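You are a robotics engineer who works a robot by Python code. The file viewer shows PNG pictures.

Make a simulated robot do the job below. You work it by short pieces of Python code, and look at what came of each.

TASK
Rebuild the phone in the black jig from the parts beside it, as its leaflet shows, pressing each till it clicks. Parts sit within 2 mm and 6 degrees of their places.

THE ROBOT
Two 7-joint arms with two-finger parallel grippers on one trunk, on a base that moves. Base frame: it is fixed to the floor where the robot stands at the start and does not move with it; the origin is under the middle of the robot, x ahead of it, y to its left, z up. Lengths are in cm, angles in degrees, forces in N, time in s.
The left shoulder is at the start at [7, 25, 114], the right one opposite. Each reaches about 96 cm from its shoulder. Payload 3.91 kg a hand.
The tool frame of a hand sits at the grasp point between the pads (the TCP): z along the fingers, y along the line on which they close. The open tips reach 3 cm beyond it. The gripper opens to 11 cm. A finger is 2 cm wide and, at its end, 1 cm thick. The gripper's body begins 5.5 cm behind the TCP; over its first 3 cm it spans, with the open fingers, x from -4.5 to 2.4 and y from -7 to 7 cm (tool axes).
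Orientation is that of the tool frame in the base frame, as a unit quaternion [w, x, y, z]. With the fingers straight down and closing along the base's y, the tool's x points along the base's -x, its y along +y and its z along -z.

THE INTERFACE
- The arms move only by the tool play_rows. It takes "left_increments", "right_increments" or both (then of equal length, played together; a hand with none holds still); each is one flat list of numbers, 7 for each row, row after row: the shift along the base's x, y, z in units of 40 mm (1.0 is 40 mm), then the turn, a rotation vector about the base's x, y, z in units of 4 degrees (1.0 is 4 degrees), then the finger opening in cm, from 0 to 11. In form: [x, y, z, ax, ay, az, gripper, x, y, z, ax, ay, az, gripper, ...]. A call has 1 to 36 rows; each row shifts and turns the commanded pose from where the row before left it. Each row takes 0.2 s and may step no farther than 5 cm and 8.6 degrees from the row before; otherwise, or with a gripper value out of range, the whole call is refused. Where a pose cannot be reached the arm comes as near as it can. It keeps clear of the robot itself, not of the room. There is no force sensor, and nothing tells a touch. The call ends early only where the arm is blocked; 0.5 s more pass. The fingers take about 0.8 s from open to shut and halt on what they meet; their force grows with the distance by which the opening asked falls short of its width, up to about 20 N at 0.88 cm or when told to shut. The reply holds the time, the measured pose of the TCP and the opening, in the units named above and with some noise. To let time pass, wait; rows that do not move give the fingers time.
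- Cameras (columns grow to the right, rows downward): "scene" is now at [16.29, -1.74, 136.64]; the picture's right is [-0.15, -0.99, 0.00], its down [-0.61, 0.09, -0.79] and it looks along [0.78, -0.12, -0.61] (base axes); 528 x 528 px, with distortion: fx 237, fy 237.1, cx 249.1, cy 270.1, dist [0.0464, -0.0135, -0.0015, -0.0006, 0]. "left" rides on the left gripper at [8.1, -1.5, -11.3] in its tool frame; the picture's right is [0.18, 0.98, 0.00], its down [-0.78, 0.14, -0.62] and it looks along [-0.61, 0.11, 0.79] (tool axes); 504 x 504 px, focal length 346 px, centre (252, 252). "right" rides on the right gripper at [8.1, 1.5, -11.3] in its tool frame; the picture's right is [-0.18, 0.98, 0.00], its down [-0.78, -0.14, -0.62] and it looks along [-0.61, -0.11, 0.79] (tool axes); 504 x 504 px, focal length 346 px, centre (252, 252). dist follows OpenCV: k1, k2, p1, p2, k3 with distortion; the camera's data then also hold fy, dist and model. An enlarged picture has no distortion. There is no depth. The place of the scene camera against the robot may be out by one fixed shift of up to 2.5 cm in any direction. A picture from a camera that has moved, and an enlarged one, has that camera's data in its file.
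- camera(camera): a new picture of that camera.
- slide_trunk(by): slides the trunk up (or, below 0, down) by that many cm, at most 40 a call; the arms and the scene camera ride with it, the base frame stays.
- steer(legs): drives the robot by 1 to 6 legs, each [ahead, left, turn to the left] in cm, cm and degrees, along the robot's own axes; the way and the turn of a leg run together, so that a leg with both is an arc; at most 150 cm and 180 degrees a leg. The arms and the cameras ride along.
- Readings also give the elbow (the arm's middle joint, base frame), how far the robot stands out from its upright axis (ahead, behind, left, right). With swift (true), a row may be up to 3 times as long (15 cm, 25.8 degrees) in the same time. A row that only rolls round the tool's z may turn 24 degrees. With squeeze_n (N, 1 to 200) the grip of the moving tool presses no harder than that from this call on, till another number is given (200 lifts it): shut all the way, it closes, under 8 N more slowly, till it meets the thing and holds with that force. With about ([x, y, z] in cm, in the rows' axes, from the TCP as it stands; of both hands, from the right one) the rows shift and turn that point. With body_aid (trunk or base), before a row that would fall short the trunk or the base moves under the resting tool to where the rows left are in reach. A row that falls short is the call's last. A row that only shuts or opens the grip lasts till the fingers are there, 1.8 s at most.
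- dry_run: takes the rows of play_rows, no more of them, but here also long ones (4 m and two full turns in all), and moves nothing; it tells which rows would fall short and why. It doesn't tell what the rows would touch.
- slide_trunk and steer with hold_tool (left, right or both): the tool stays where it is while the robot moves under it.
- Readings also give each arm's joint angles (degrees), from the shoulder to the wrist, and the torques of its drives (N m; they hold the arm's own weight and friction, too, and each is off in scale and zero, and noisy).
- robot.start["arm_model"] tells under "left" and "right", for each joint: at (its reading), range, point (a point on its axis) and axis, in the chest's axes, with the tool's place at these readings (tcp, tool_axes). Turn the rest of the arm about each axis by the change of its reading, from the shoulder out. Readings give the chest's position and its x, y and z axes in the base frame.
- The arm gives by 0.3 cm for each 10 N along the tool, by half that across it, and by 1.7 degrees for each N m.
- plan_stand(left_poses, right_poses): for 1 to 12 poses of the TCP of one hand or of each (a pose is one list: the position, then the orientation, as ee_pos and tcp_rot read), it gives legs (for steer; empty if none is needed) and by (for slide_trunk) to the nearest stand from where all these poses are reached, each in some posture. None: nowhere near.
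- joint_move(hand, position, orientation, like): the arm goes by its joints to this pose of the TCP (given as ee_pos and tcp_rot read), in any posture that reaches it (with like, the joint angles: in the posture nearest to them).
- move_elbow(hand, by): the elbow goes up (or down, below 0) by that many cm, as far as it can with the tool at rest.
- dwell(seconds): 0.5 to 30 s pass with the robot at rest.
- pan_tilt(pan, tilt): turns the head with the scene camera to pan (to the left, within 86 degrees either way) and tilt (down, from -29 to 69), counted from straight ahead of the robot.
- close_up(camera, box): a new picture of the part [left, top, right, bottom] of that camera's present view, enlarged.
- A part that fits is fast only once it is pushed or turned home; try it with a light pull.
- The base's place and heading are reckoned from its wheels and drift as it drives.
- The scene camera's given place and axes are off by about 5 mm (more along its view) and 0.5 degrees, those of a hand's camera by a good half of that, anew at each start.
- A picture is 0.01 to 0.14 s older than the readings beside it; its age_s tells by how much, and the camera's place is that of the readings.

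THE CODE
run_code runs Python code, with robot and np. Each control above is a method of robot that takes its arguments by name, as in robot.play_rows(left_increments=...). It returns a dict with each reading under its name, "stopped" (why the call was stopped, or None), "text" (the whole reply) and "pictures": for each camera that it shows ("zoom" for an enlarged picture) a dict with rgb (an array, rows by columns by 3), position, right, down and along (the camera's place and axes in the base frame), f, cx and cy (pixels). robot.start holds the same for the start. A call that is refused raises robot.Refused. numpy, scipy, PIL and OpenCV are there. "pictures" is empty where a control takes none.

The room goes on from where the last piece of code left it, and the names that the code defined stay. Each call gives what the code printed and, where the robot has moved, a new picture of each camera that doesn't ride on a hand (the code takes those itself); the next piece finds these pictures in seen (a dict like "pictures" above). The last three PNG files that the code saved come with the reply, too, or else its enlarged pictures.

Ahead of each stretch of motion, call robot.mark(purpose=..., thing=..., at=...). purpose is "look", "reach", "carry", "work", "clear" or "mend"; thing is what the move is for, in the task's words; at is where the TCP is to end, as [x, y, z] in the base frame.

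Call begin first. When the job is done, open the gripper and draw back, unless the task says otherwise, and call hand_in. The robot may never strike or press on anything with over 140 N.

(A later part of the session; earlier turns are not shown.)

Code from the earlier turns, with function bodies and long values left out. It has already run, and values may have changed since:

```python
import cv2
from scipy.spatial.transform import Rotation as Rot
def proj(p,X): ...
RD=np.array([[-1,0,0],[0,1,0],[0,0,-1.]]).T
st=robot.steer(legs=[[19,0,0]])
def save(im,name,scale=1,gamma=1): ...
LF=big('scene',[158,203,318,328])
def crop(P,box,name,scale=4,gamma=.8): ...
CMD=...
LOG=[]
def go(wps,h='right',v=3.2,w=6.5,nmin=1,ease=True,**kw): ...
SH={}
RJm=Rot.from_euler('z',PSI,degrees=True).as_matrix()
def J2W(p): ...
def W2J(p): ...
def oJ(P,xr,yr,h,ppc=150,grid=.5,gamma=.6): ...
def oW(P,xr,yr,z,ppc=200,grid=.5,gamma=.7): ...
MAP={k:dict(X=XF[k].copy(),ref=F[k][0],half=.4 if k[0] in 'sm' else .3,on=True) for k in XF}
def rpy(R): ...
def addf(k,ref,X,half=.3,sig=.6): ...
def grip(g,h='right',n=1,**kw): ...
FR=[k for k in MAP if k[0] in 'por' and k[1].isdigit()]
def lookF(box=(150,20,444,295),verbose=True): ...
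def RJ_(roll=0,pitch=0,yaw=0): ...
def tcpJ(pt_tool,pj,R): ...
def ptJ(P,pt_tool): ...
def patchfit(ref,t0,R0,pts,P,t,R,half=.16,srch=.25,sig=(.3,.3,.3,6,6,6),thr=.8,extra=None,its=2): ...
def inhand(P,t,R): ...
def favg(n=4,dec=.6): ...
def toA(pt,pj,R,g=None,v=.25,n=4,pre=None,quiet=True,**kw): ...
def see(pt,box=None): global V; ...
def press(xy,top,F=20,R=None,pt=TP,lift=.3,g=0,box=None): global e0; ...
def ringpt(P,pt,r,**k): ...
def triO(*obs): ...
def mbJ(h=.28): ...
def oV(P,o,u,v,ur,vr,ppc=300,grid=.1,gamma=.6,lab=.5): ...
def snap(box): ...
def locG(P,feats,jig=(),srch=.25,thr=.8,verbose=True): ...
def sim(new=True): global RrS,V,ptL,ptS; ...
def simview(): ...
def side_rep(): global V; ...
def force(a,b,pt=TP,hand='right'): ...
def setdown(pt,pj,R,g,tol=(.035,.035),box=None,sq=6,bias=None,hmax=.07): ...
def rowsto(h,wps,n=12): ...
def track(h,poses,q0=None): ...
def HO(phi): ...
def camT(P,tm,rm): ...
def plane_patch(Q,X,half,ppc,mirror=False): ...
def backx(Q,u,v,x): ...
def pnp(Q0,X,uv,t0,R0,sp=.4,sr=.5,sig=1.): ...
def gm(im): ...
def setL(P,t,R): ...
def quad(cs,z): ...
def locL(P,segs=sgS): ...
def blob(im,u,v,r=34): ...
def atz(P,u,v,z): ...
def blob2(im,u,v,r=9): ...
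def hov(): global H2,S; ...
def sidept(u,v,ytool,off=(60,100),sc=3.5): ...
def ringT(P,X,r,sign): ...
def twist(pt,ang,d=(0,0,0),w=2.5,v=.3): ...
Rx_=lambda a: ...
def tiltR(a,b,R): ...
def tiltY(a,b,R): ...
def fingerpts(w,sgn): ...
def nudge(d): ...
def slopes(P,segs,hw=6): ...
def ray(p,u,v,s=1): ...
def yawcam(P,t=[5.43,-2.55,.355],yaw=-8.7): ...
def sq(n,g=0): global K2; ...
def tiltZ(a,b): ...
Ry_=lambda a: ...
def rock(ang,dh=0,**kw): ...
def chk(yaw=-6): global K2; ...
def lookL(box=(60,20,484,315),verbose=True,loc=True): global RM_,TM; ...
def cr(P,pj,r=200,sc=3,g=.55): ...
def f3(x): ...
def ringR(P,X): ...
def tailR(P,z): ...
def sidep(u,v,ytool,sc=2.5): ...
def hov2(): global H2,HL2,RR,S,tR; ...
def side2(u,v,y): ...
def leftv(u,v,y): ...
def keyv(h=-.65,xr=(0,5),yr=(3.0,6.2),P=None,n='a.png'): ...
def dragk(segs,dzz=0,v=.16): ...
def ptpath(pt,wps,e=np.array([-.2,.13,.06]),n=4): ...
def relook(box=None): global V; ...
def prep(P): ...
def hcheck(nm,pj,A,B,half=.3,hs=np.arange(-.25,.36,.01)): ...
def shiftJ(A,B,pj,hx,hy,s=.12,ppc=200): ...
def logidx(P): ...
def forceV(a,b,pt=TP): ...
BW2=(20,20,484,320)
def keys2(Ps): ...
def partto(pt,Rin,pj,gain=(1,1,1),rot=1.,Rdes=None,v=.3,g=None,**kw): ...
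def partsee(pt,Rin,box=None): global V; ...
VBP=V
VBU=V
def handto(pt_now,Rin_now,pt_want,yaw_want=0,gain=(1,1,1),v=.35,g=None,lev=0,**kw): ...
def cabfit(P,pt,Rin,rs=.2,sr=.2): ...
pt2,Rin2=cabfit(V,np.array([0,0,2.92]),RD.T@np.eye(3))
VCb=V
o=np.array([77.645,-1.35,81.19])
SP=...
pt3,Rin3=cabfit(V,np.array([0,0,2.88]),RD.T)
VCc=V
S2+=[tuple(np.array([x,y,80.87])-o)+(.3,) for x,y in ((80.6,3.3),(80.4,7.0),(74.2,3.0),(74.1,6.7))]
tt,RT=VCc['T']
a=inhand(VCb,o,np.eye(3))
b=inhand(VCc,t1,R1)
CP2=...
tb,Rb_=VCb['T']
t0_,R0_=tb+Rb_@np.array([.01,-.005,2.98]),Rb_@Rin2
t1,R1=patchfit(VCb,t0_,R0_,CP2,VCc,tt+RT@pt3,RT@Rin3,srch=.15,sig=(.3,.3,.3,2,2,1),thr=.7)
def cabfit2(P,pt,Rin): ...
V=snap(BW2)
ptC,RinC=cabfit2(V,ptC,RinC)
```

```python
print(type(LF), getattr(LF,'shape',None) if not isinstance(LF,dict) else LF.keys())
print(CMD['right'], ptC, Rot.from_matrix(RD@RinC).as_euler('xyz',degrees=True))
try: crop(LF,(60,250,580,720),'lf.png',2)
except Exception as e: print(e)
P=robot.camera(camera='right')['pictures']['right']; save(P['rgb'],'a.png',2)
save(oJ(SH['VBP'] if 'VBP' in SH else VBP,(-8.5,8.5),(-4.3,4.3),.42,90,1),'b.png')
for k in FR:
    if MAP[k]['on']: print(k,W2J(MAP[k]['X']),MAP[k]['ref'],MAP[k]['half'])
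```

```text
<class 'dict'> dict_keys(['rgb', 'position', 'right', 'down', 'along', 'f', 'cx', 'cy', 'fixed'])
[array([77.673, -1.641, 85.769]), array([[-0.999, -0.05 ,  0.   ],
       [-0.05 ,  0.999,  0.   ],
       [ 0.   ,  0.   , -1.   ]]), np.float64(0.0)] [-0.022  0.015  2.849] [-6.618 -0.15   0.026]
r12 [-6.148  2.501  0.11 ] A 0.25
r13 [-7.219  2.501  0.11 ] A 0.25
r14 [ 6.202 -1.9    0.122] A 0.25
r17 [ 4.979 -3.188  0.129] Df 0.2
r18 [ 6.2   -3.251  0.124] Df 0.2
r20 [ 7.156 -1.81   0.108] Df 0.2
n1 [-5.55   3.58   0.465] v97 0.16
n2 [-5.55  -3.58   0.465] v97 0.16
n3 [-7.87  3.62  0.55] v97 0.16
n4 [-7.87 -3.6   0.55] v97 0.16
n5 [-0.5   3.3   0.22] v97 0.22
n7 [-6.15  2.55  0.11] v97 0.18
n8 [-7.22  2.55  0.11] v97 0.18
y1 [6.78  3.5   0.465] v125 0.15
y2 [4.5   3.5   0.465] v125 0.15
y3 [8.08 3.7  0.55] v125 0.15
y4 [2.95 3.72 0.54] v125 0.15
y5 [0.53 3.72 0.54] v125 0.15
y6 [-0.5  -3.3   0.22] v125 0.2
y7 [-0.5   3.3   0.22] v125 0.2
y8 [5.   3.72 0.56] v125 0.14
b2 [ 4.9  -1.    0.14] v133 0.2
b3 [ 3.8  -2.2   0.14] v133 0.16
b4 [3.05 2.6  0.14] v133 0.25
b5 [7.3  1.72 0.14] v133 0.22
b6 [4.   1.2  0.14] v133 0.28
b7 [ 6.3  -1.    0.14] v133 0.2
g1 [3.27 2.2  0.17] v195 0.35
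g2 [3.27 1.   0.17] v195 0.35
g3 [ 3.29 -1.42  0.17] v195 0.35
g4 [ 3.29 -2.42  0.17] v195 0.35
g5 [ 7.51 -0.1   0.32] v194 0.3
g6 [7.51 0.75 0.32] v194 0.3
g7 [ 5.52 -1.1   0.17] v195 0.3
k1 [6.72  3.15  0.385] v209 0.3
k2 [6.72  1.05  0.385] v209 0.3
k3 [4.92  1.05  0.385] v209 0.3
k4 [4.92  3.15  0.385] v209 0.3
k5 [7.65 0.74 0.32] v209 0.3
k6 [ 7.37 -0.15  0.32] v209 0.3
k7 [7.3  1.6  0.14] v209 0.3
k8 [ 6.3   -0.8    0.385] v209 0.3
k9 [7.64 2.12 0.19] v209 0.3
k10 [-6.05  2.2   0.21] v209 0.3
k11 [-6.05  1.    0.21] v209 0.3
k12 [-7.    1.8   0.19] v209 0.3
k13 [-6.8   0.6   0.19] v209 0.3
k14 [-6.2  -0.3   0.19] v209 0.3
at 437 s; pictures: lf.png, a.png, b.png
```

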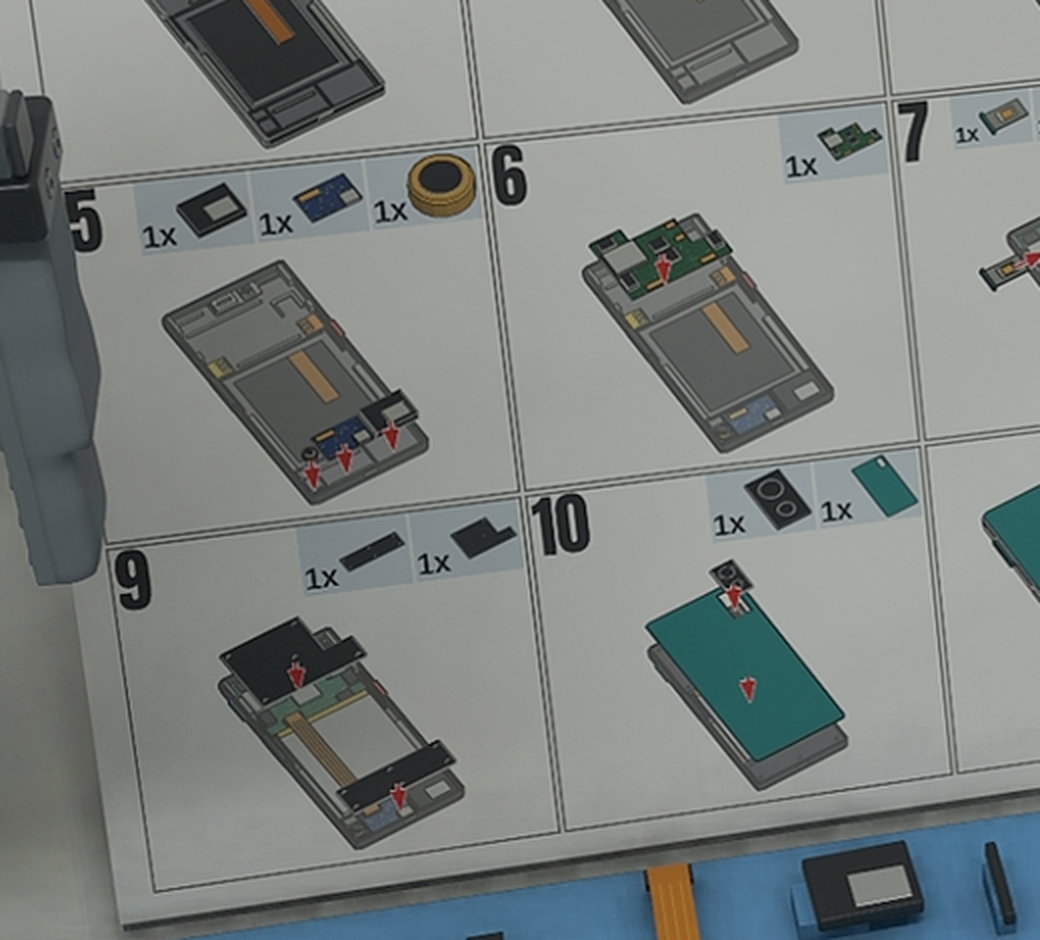

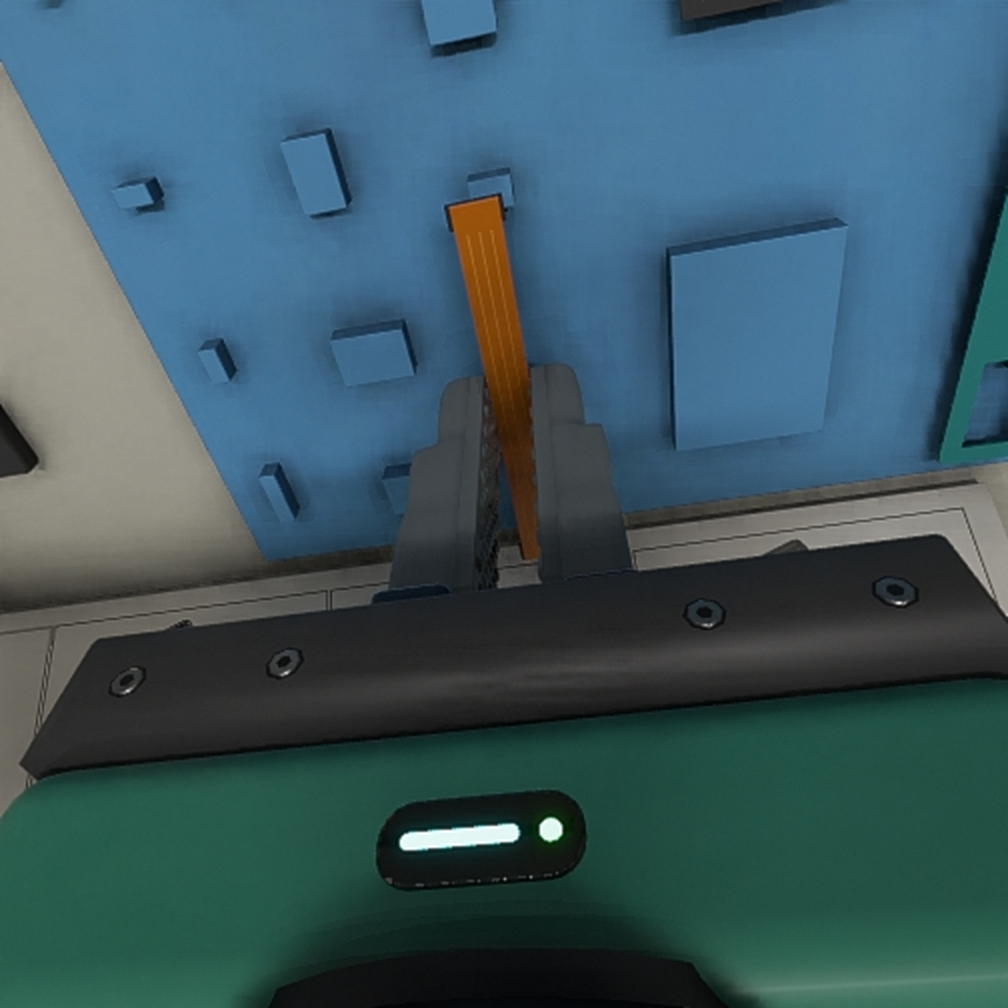

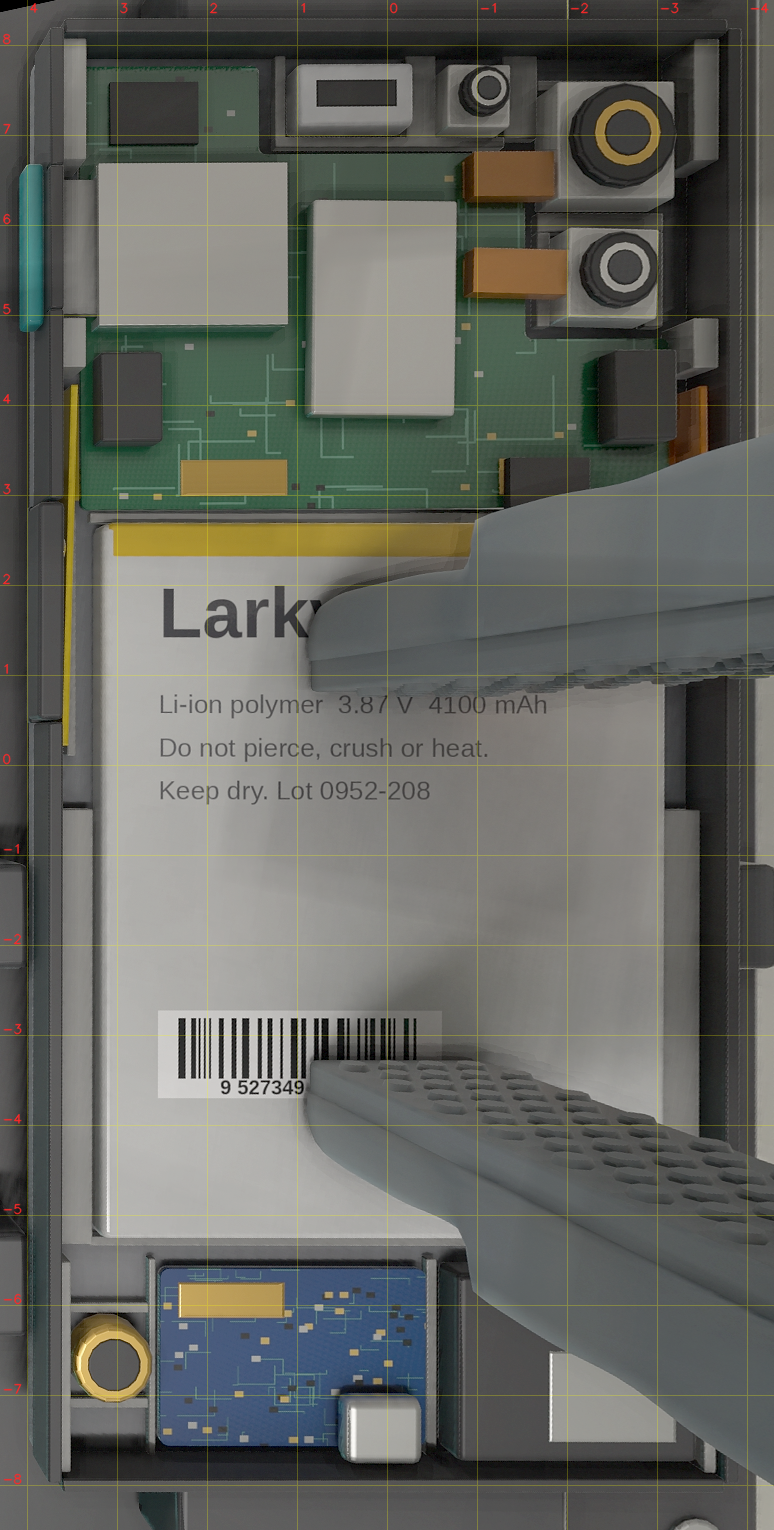

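```python
print(VBU['name'],VBP['name'])
save(oJ(VBU,(-8.5,8.5),(-4.3,4.3),.42,90,1),'b.png')
for k,(x,y,hf) in dict(t1=(1.65,2.3,.35),t2=(-.3,2.3,.25),t3=(-.3,-.2,.25),t4=(.2,-.8,.25),t5=(-2.9,2.35,.3),t6=(-2.9,-.35,.28),t7=(-3.6,1.75,.25),t8=(.2,.6,.25)).items():
    print(k,shiftJ(VBU,VBP,(x,y,.42),hf,hf))
```

```text
v254 v253
t1 (np.float64(0.003), np.float64(0.002), 0.99)
t2 (np.float64(0.002), np.float64(0.002), 0.97)
t3 (np.float64(0.001), np.float64(-0.003), 0.97)
t4 (np.float64(0.0), np.float64(-0.004), 0.94)
t5 (np.float64(0.002), np.float64(0.003), 0.99)
t6 None
t7 (np.float64(0.0), np.float64(0.003), 0.99)
t8 (np.float64(0.001), np.float64(-0.001), 0.95)
at 437 s; pictures: b.png
```

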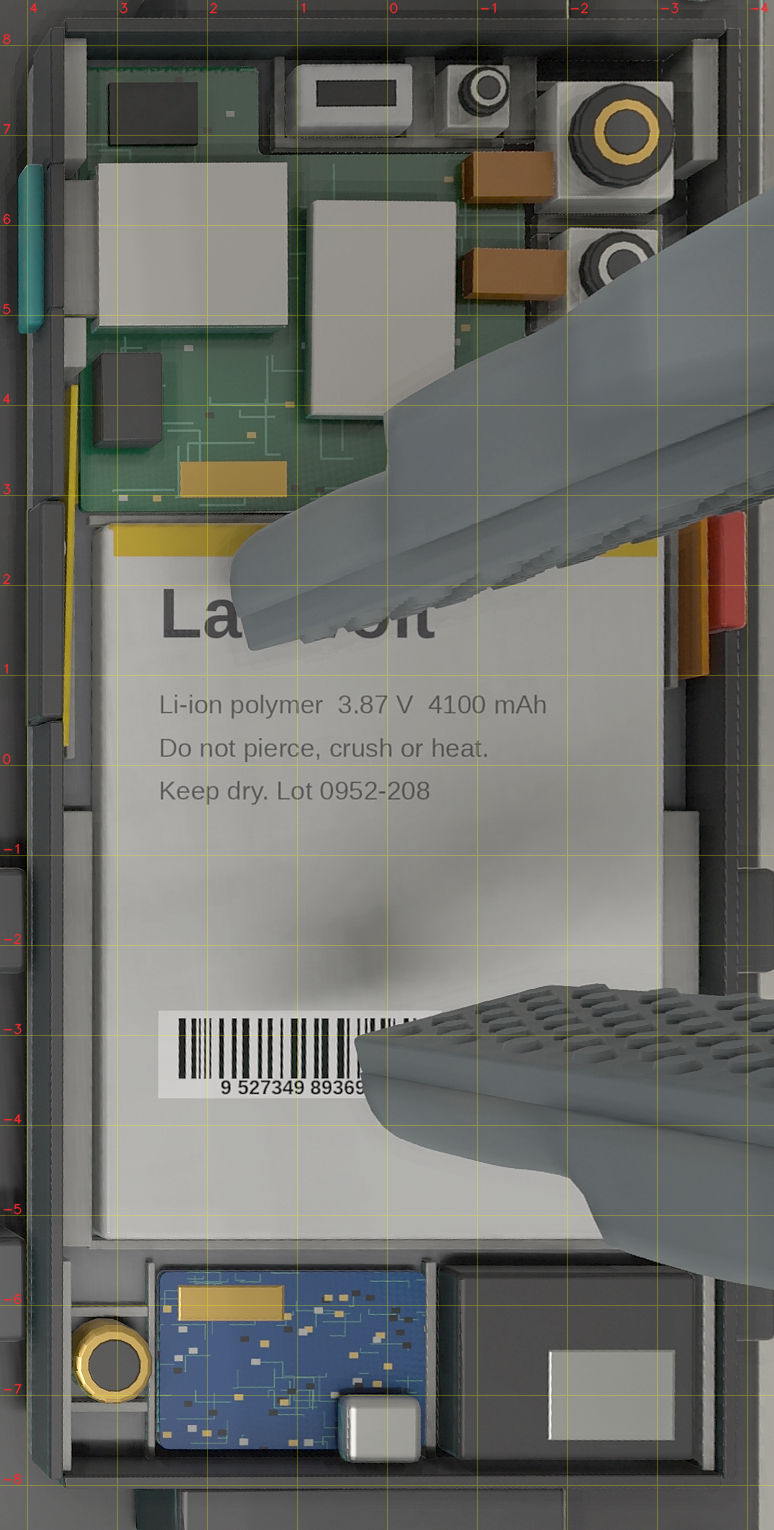

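```python
for k,(x,y,h,hf,rf) in dict(t1=(1.65,2.3,.42,.35,'v254'),t3=(-.3,-.2,.42,.25,'v254'),t4=(.2,-.8,.42,.25,'v254'),t5=(-2.9,2.35,.42,.3,'v254'),t6=(-2.9,-.3,.42,.25,'v253'),t7=(-3.6,.75,.42,.25,'v254'),t8=(.6,-1.5,.42,.25,'v254'),
   u1=(-6.5,-1.8,.47,.25,'v254'),u2=(-7.5,-1.8,.47,.2,'v254'),u3=(-6.5,-3.15,.47,.2,'v254'),u4=(-3.0,.6,.42,.28,'v254')).items():
    addf(k,rf,J2W((x,y,h)),hf); FR.append(k)
tgtC=np.array([-1.385,1.61])
R=RJ_(0,0,-.3); p=J2W(tcpJ(ptC,[tgtC[0],tgtC[1],1.45],R))-np.array([-.12,.06,.06]); print(p)
robot.mark(purpose='carry',thing='long orange flex cable',at=[float(x) for x in J2W(tcpJ(ptC,[tgtC[0],tgtC[1],.7],R))])
p0=CMD['right'][0]
go([(p0+(p-p0)*.15+[0,0,1.3],None,None),(p0+(p-p0)*.88+[0,0,1.2],R,None),(p,R,None)],v=2.6)
V=lookF(BW2); ptC,RinC=cabfit2(V,ptC,RinC); print(ptJ(V,ptC),Rot.from_matrix(RJm.T@V['T'][1]@RinC).as_euler('xyz',degrees=True))
save(V['rgb'],'a.png',.9)
```

```text
[ 67.523 -20.883  86.019]
right t 439.8 cmd [ 67.523 -20.883  86.019] err [-0.193  0.013  0.121] rot [ 0.23 -0.22  0.18] w 0.96
v259 frame: n 15 res 1.4 J [-1.466  1.53   4.194] rpy [ 0.64 -0.42  0.25] d prior [ 0.02 -0.02 -0.17  0.43 -0.16  0.38]
patches 6 [0.94, 0.72, 0.81, 0.9, 0.81, 0.79, 0.84] res [0.7, 0.3, 1.1, 0.2, 0.3, 0.5] d [ 0.026 -0.006 -0.054  0.844 -0.344  0.043] sd [0.013 0.003 0.032 0.657 0.222 0.029]
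in hand [-0.047  0.007  2.903] [-5.79 -0.54  0.06]
[-1.398  1.571  1.292] [-5.15  -0.961  0.31 ]
at 440 s; pictures: scene
```

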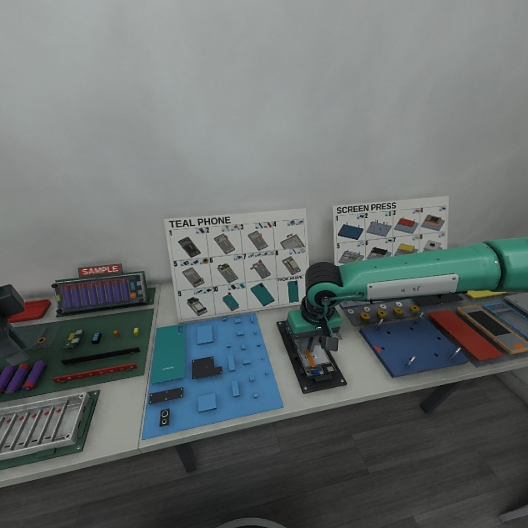

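```python
im=V['rgb'].copy()
tt,RT=V['T']; Rp=RT@RinC; c=tt+RT@ptC
def poly(im,P,pts,col):
    uv=proj(P,np.array(pts)); cv2.polylines(im,[np.round(uv*16-8).astype(np.int32)],True,col,1,cv2.LINE_AA,4)
poly(im,V,[c+Rp@np.array([sx*4.885,sy*.5,0]) for sx,sy in((1,1),(1,-1),(-1,-1),(-1,1))],(0,255,0))
poly(im,V,[J2W((-6.05+sx*.2,1.62+sy*.58,.21)) for sx,sy in((1,1),(1,-1),(-1,-1),(-1,1))],(255,0,0))
save(im,'a.png',.9,.7); print(V['rgb'].shape)
```

```text
(1799, 2784, 3)
at 440 s; pictures: none, as the robot has not moved
```

```python
save(im,'a.png',.65,.7)
```

```text
at 440 s; pictures: a.png
```

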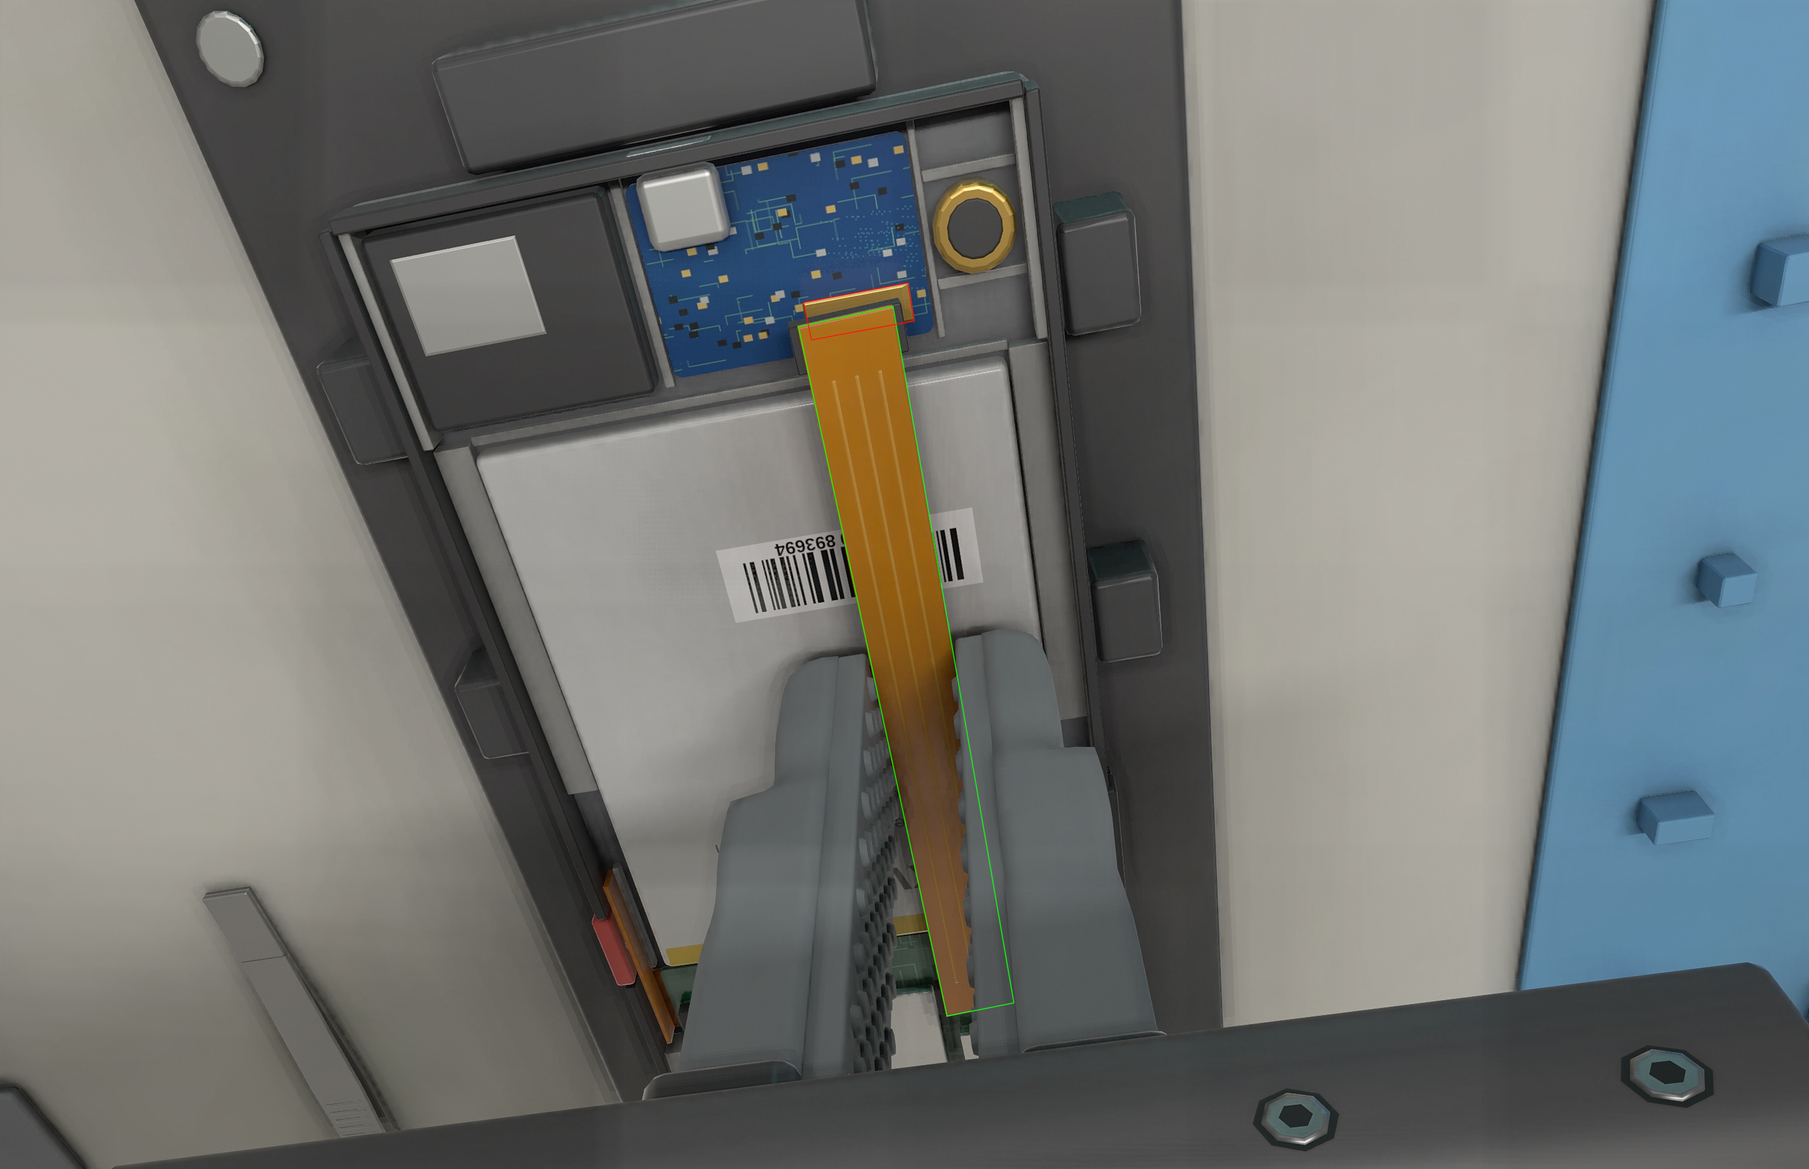

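```python
RdC=RJm@Rx_(-5.0)
print(Rot.from_matrix(Rx_(-5.0)).as_euler('xyz',degrees=True))
partto(ptC,RinC,(-1.385,1.62,.80),Rdes=RdC,rot=.8,v=.35)
V=lookF(BW2); ptC,RinC=cabfit2(V,ptC,RinC); print(ptJ(V,ptC),Rot.from_matrix(RJm.T@V['T'][1]@RinC).as_euler('xyz',degrees=True),'tip',ptJ(V,[0,0,3.115]))
def cabshow():
    im=V['rgb'].copy(); tt,RT=V['T']; Rp=RT@RinC; c=tt+RT@ptC
    poly(im,V,[c+Rp@np.array([sx*4.885,sy*.5,0]) for sx,sy in((1,1),(1,-1),(-1,-1),(-1,1))],(0,255,0))
    poly(im,V,[J2W((-6.05+sx*.2,1.62+sy*.58,.21)) for sx,sy in((1,1),(1,-1),(-1,-1),(-1,1))],(255,0,0))
    save(im[200:1700,900:2000],'a.png',1,.7)
cabshow()
```

```text
[-5.  0.  0.]
v260 frame: n 15 res 1.5 J [-1.374  1.521  3.682] rpy [ 0.51  0.12 -0.3 ] d prior [-0.02 -0.   -0.04  0.16 -0.09  0.16]
patches 6 [0.93, 0.65, 0.71, 0.89, 0.8, 0.82, 0.84] res [1.8, 2.4, 0.2, 0.2, 0.2, 0.6] d [-0.012  0.006  0.053  0.443  0.486 -0.054] sd [0.019 0.004 0.045 0.674 0.316 0.038]
in hand [-0.035  0.014  2.85 ] [-5.33 -0.08  0.  ]
[-1.345  1.561  0.832] [-4.821  0.047 -0.302] tip [-1.38   1.549  0.567]
at 441 s; pictures: scene, a.png
```

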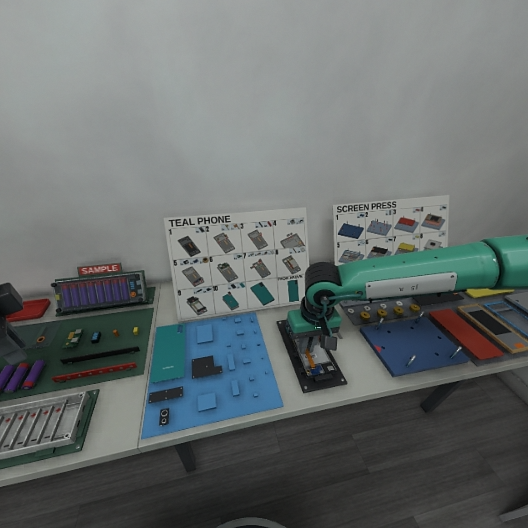

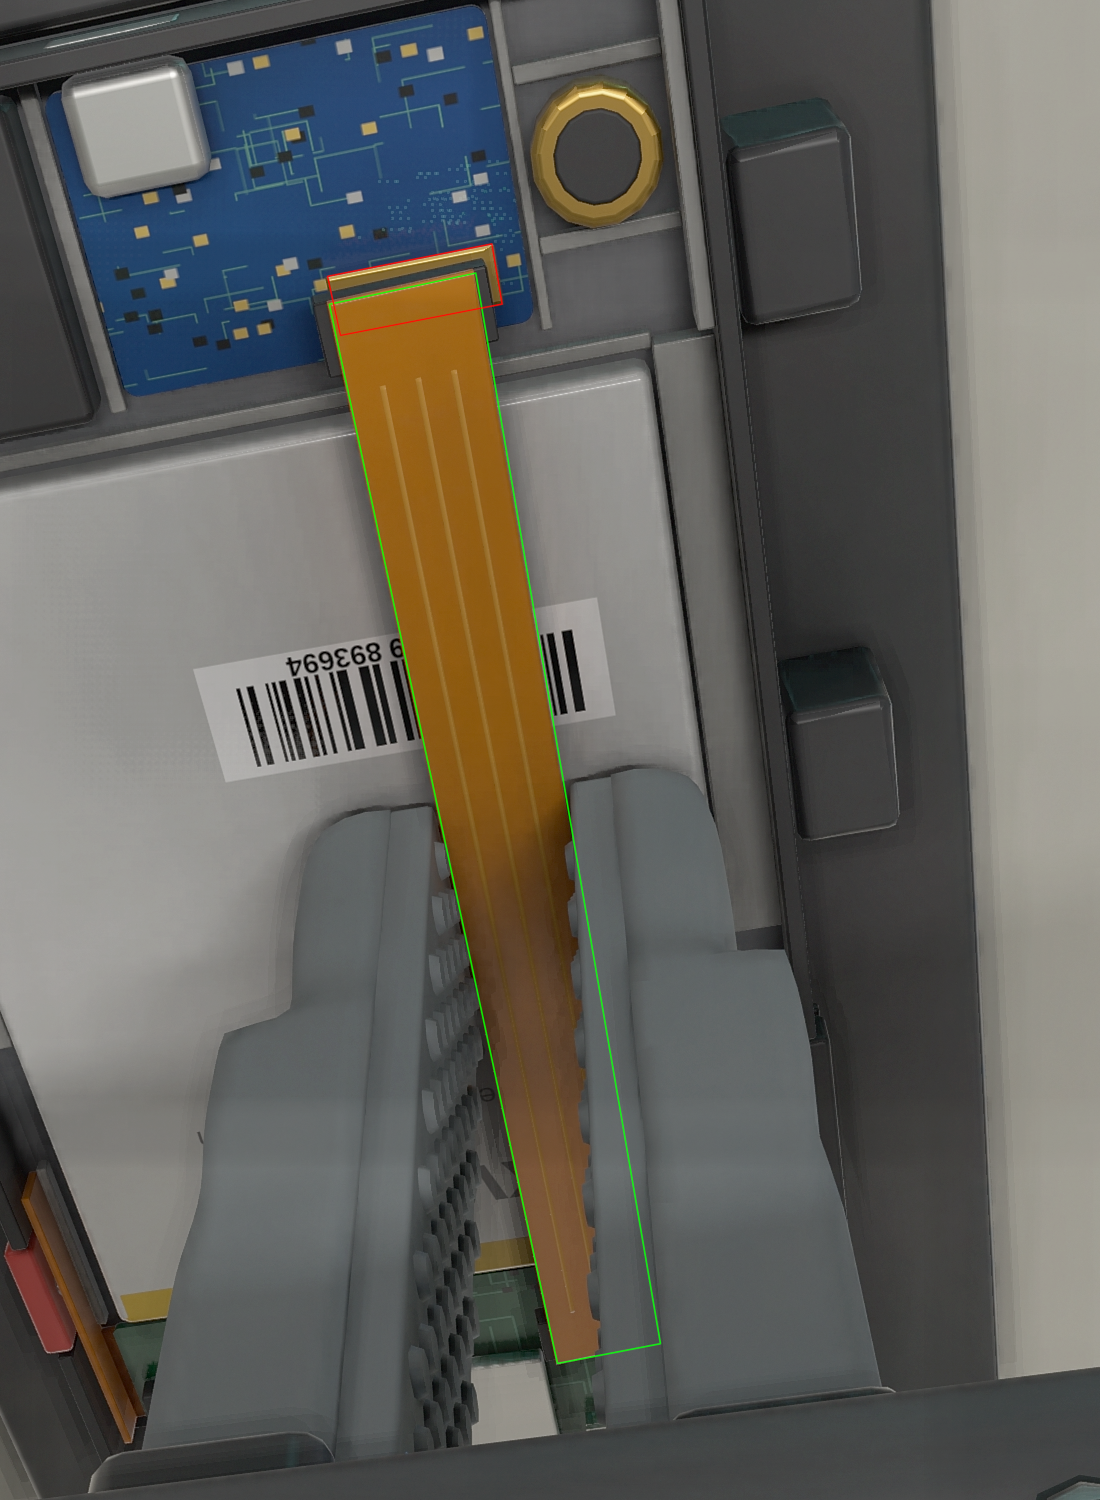

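```python
RdC=RJm@Rx_(-4.8)
partto(ptC,RinC,(-1.385,1.635,.70),Rdes=RdC,rot=.8,v=.2)
V=lookF(BW2); ptC,RinC=cabfit2(V,ptC,RinC); print(ptJ(V,ptC),Rot.from_matrix(RJm.T@V['T'][1]@RinC).as_euler('xyz',degrees=True),'tip',ptJ(V,[0,0,3.115]))
cabshow()
```

```text
v261 frame: n 12 res 0.8 J [-1.402  1.638  3.592] rpy [-0.51 -0.45 -0.52] d prior [-0.01 -0.13 -0.01 -0.83 -0.71 -0.06]
patches 6 [0.94, 0.68, 0.61, 0.89, 0.84, 0.84, 0.81] res [0.5, 0.2, 0.4, 0.2, 0.2, 5.7] d [-0.031  0.005  0.05  -1.221  0.24  -0.054] sd [0.011 0.003 0.026 0.83  0.19  0.026]
in hand [-0.005  0.02   2.8  ] [-6.54  0.21 -0.04]
[-1.375  1.633  0.792] [-7.052 -0.238 -0.565] tip [-1.377  1.61   0.477]
at 441 s; pictures: scene, a.png
```

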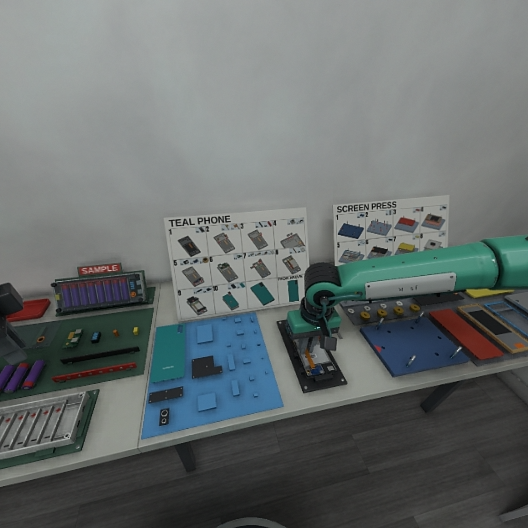

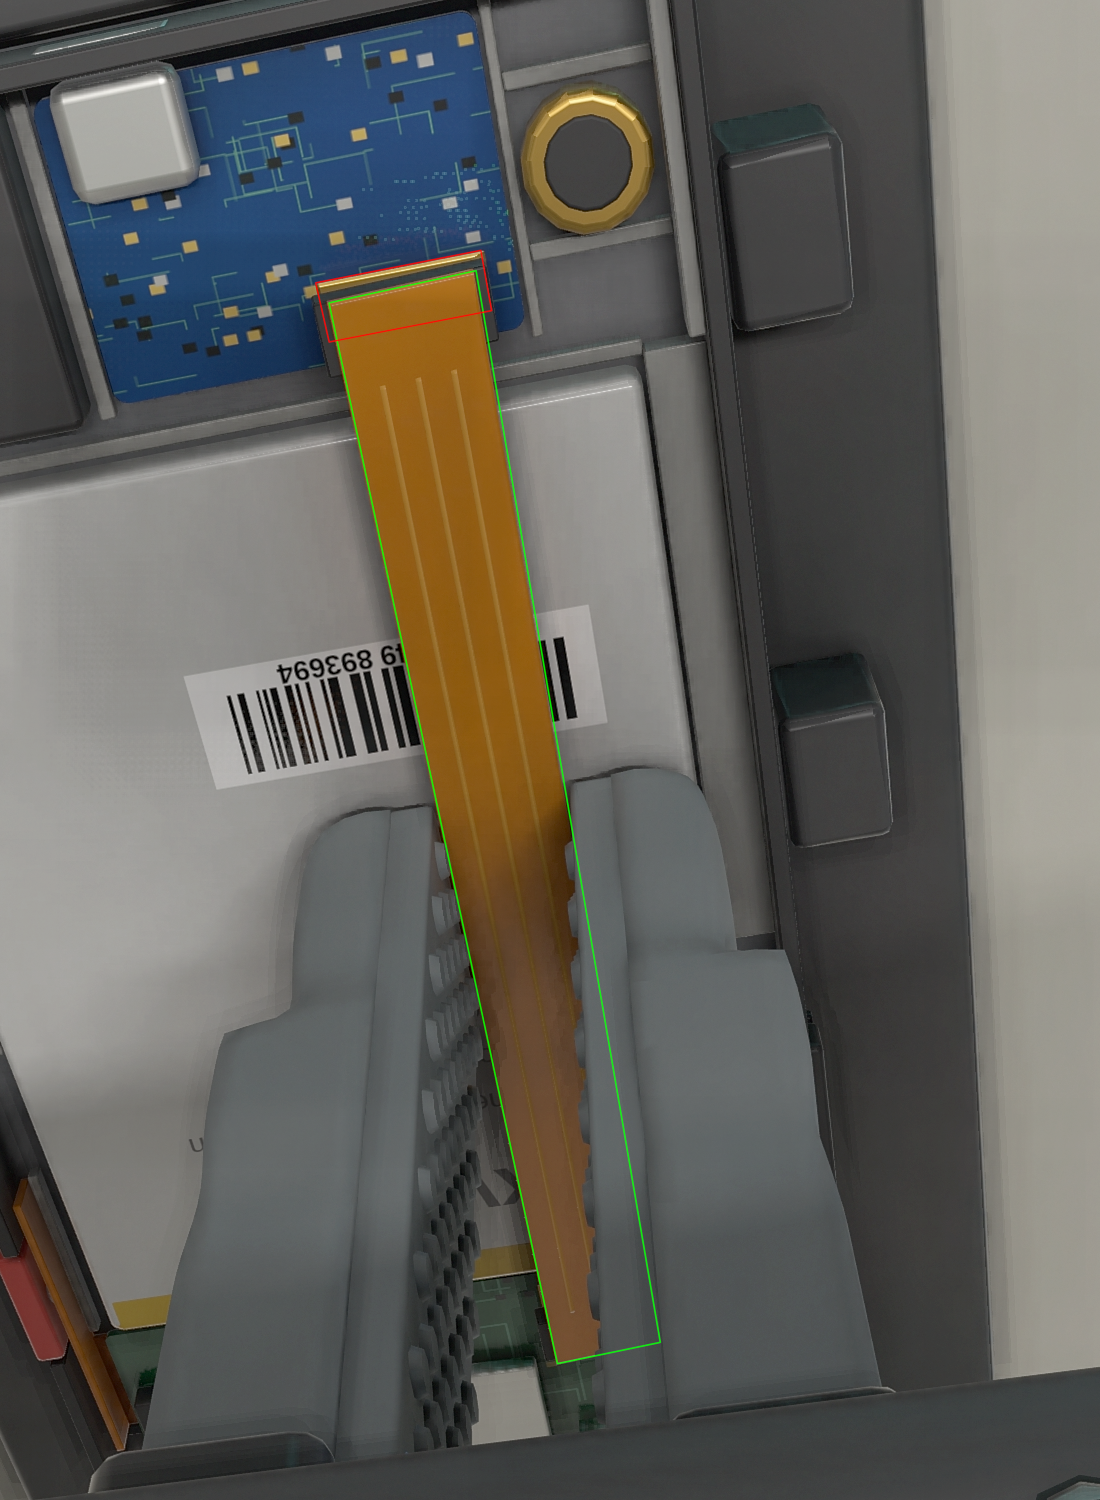

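```python
ptC=np.array([-.025,.015,2.85]); RinC=RD.T@Rot.from_euler('xyz',[-6,0,0],degrees=True).as_matrix()
tt,RT=V['T']; Rp=RT@RinC
partto(ptC,RinC,(-1.385,1.635,.69),Rdes=RJm@Rx_(-6.2),rot=.85,v=.2)
q,a=partsee(ptC,RinC); print('tip',ptJ(V,[0,0,3.115]))
if abs(q[0]+1.385)<.06 and abs(q[1]-1.635)<.06 and abs(a[2])<.6 and q[2]<.76:
    robot.mark(purpose='clear',thing='long orange flex cable',at=[float(x) for x in CMD['right'][0]+[0,0,.6]])
    grip(1.35,squeeze_n=5); V=lookF(BW2); print('released')
cabshow()
```

```text
t 442.1 [-1.392  1.633  0.693] [-5.03  0.64  0.31] e [-0.089 -0.075 -0.02 ]
tip [-1.42   1.623  0.428]
right t 442.6 cmd [ 67.515 -20.771  85.343] err [-0.035 -0.139  0.107] rot [-0.02 -0.21 -0.15] w 1.32
v263 frame: n 15 res 1.3 J [-1.417  1.538  3.588] rpy [1.04 0.68 0.34] d prior [-0.08  0.03 -0.08  0.68 -0.19  0.34]
released
at 443 s; pictures: scene, a.png
```

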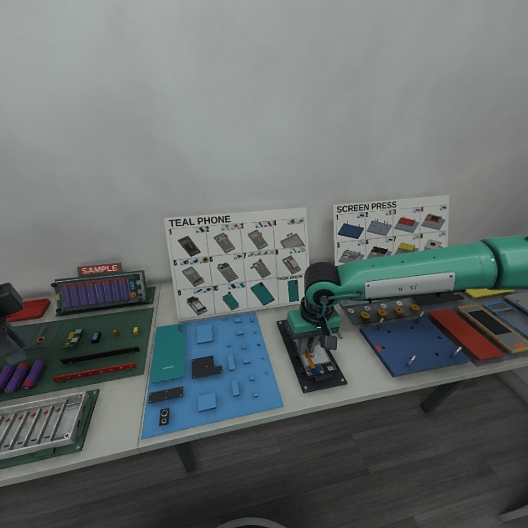

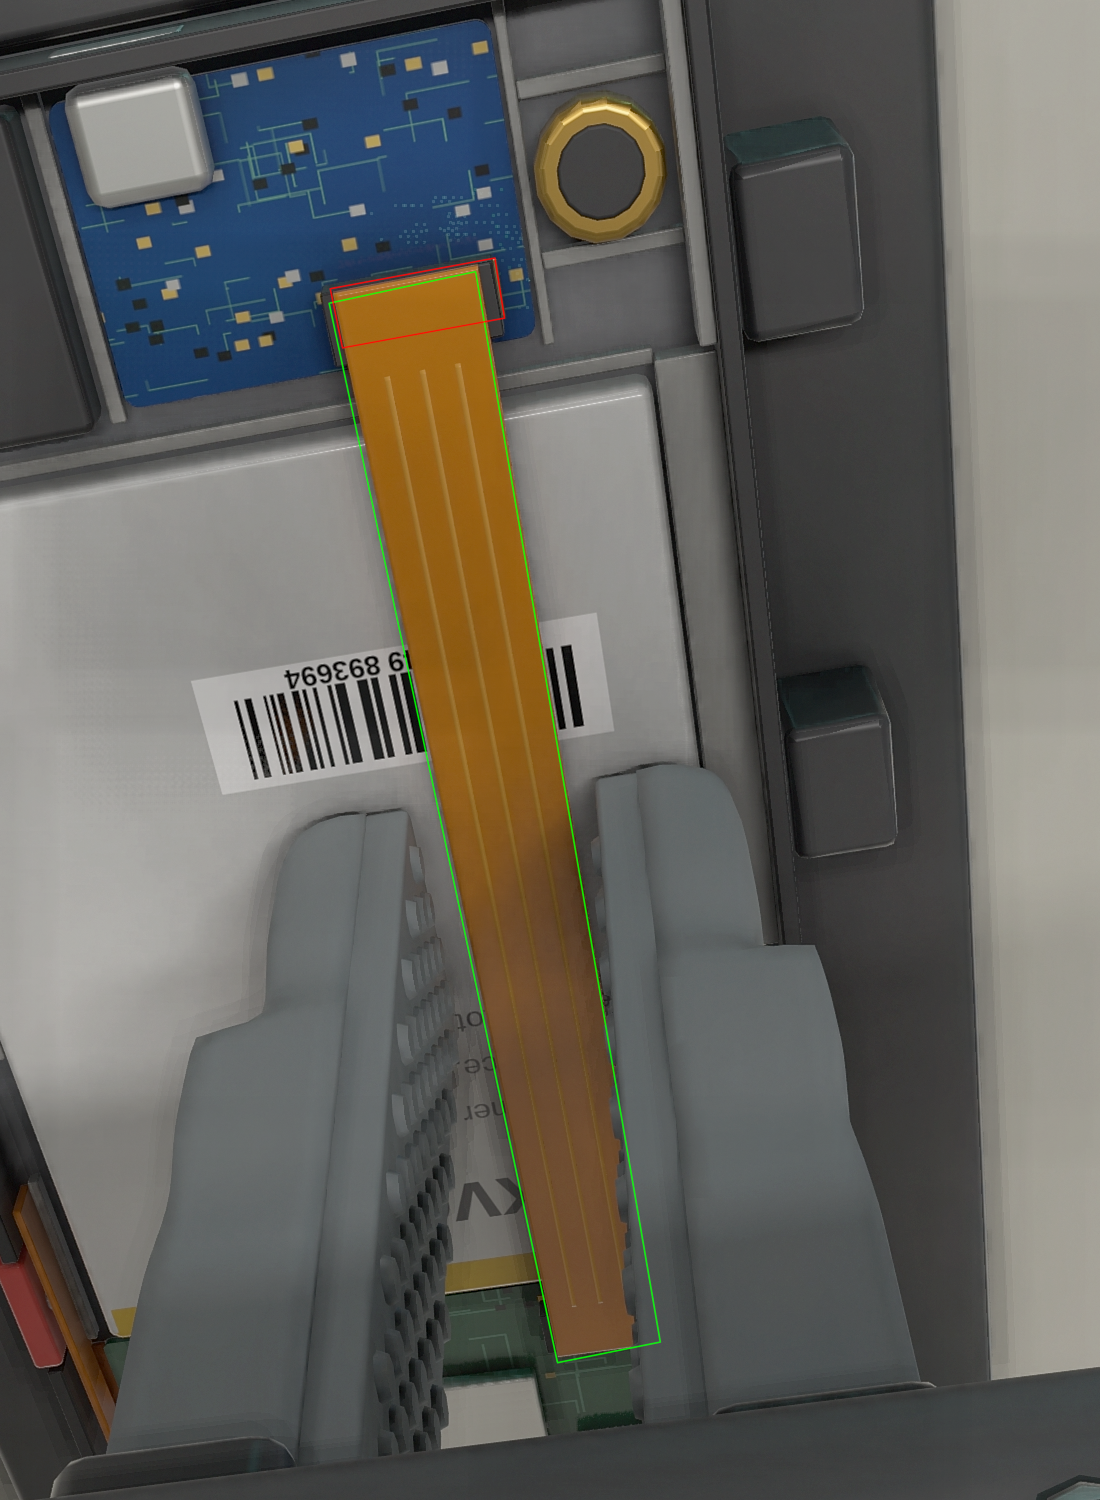

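```python
def cabJ(P,h=.6):
    t1,R1=patchfit(VCb,t0_,R0_,CP2,P,J2W((-1.385,1.61,h)),RJm,srch=.2,sig=(.3,.3,.3,1,.5,2),thr=.6)
    print('cable',W2J(t1),rpy(RJm.T@R1@RD) if False else Rot.from_matrix(RJm.T@R1).as_euler('xyz',degrees=True).round(2),'ends',W2J(t1+R1@[-4.65,0,0]),W2J(t1+R1@[4.65,0,0])); return t1,R1
cabJ(V); VC1=V
save(np.hstack([oJ(V,(-7,-4.5),(.3,2.9),.6,250,.25),oJ(V,(1.8,4.3),(.3,2.9),.6,250,.25)]),'a.png')
```

```text
patches 5 [0.97, 0.81, 0.8, 0.93, 0.91, 0.74, 0.83] res [0.4, 0.3, 0.2, 0.2, 0.2] d [-0.039  0.014  0.022  1.06  -0.236  0.306] sd [0.01  0.002 0.027 0.704 0.188 0.02 ]
cable [-1.423  1.626  0.622] [ 1.05 -0.29  0.3 ] ends [-6.073  1.602  0.599] [3.227 1.651 0.646]
at 443 s; pictures: a.png
```

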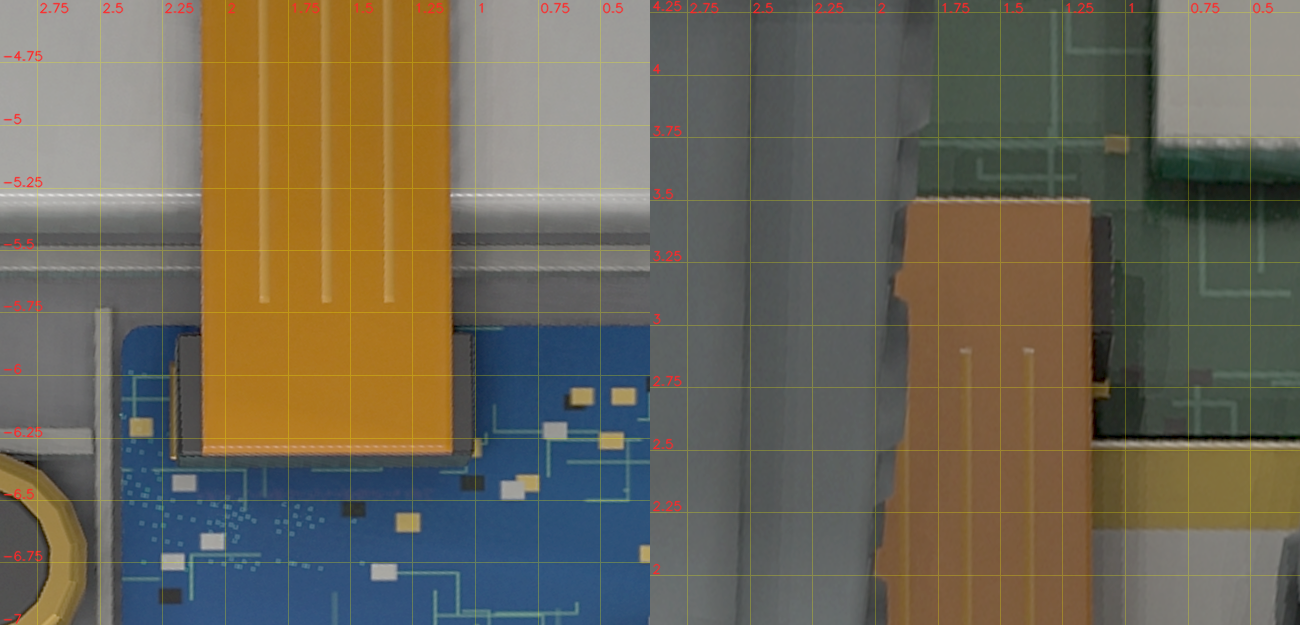

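```python
robot.mark(purpose='work',thing='long orange flex cable',at=[float(x) for x in J2W((-1.4,1.62,3.58))])
i0=len(LOG)
q=press((-1.4,1.62),.6,F=29,lift=.35,box=BW2)
force(i0+1,len(LOG)-1); print(ptJ(V,[0,0,3.115]))
VC2=V; cabJ(V,.47)
save(V['rgb'][200:1700,900:2000],'a.png',1,.7)
```

```text
445.1 F 21.3 [-1.371  1.619  0.485] [-0.88 -0.05 -0.09] [12.05, -2.08, 5.49, 0.43, -0.2, -0.85, 0.09]
445.1 [-7.35 -1.95 -3.42 -1.14 -0.2  -0.81  0.01] F [-2.4 -3.4 17.6] res [-0.81 -0.71  1.07 -0.38  0.03  0.08  0.01]
[-1.371  1.618  0.37 ]
patches 4 [0.97, 0.81, 0.81, 0.26, 0.38, 0.73, 0.84] res [0.2, 0.0, 0.1, 5.0] d [-0.007  0.016 -0.036  0.207  0.069 -0.044] sd [0.009 0.016 0.047 0.754 0.453 0.19 ]
cable [-1.392  1.626  0.434] [ 0.21  0.06 -0.04] ends [-6.042  1.63   0.439] [3.258 1.623 0.429]
at 445 s; pictures: scene, a.png
```

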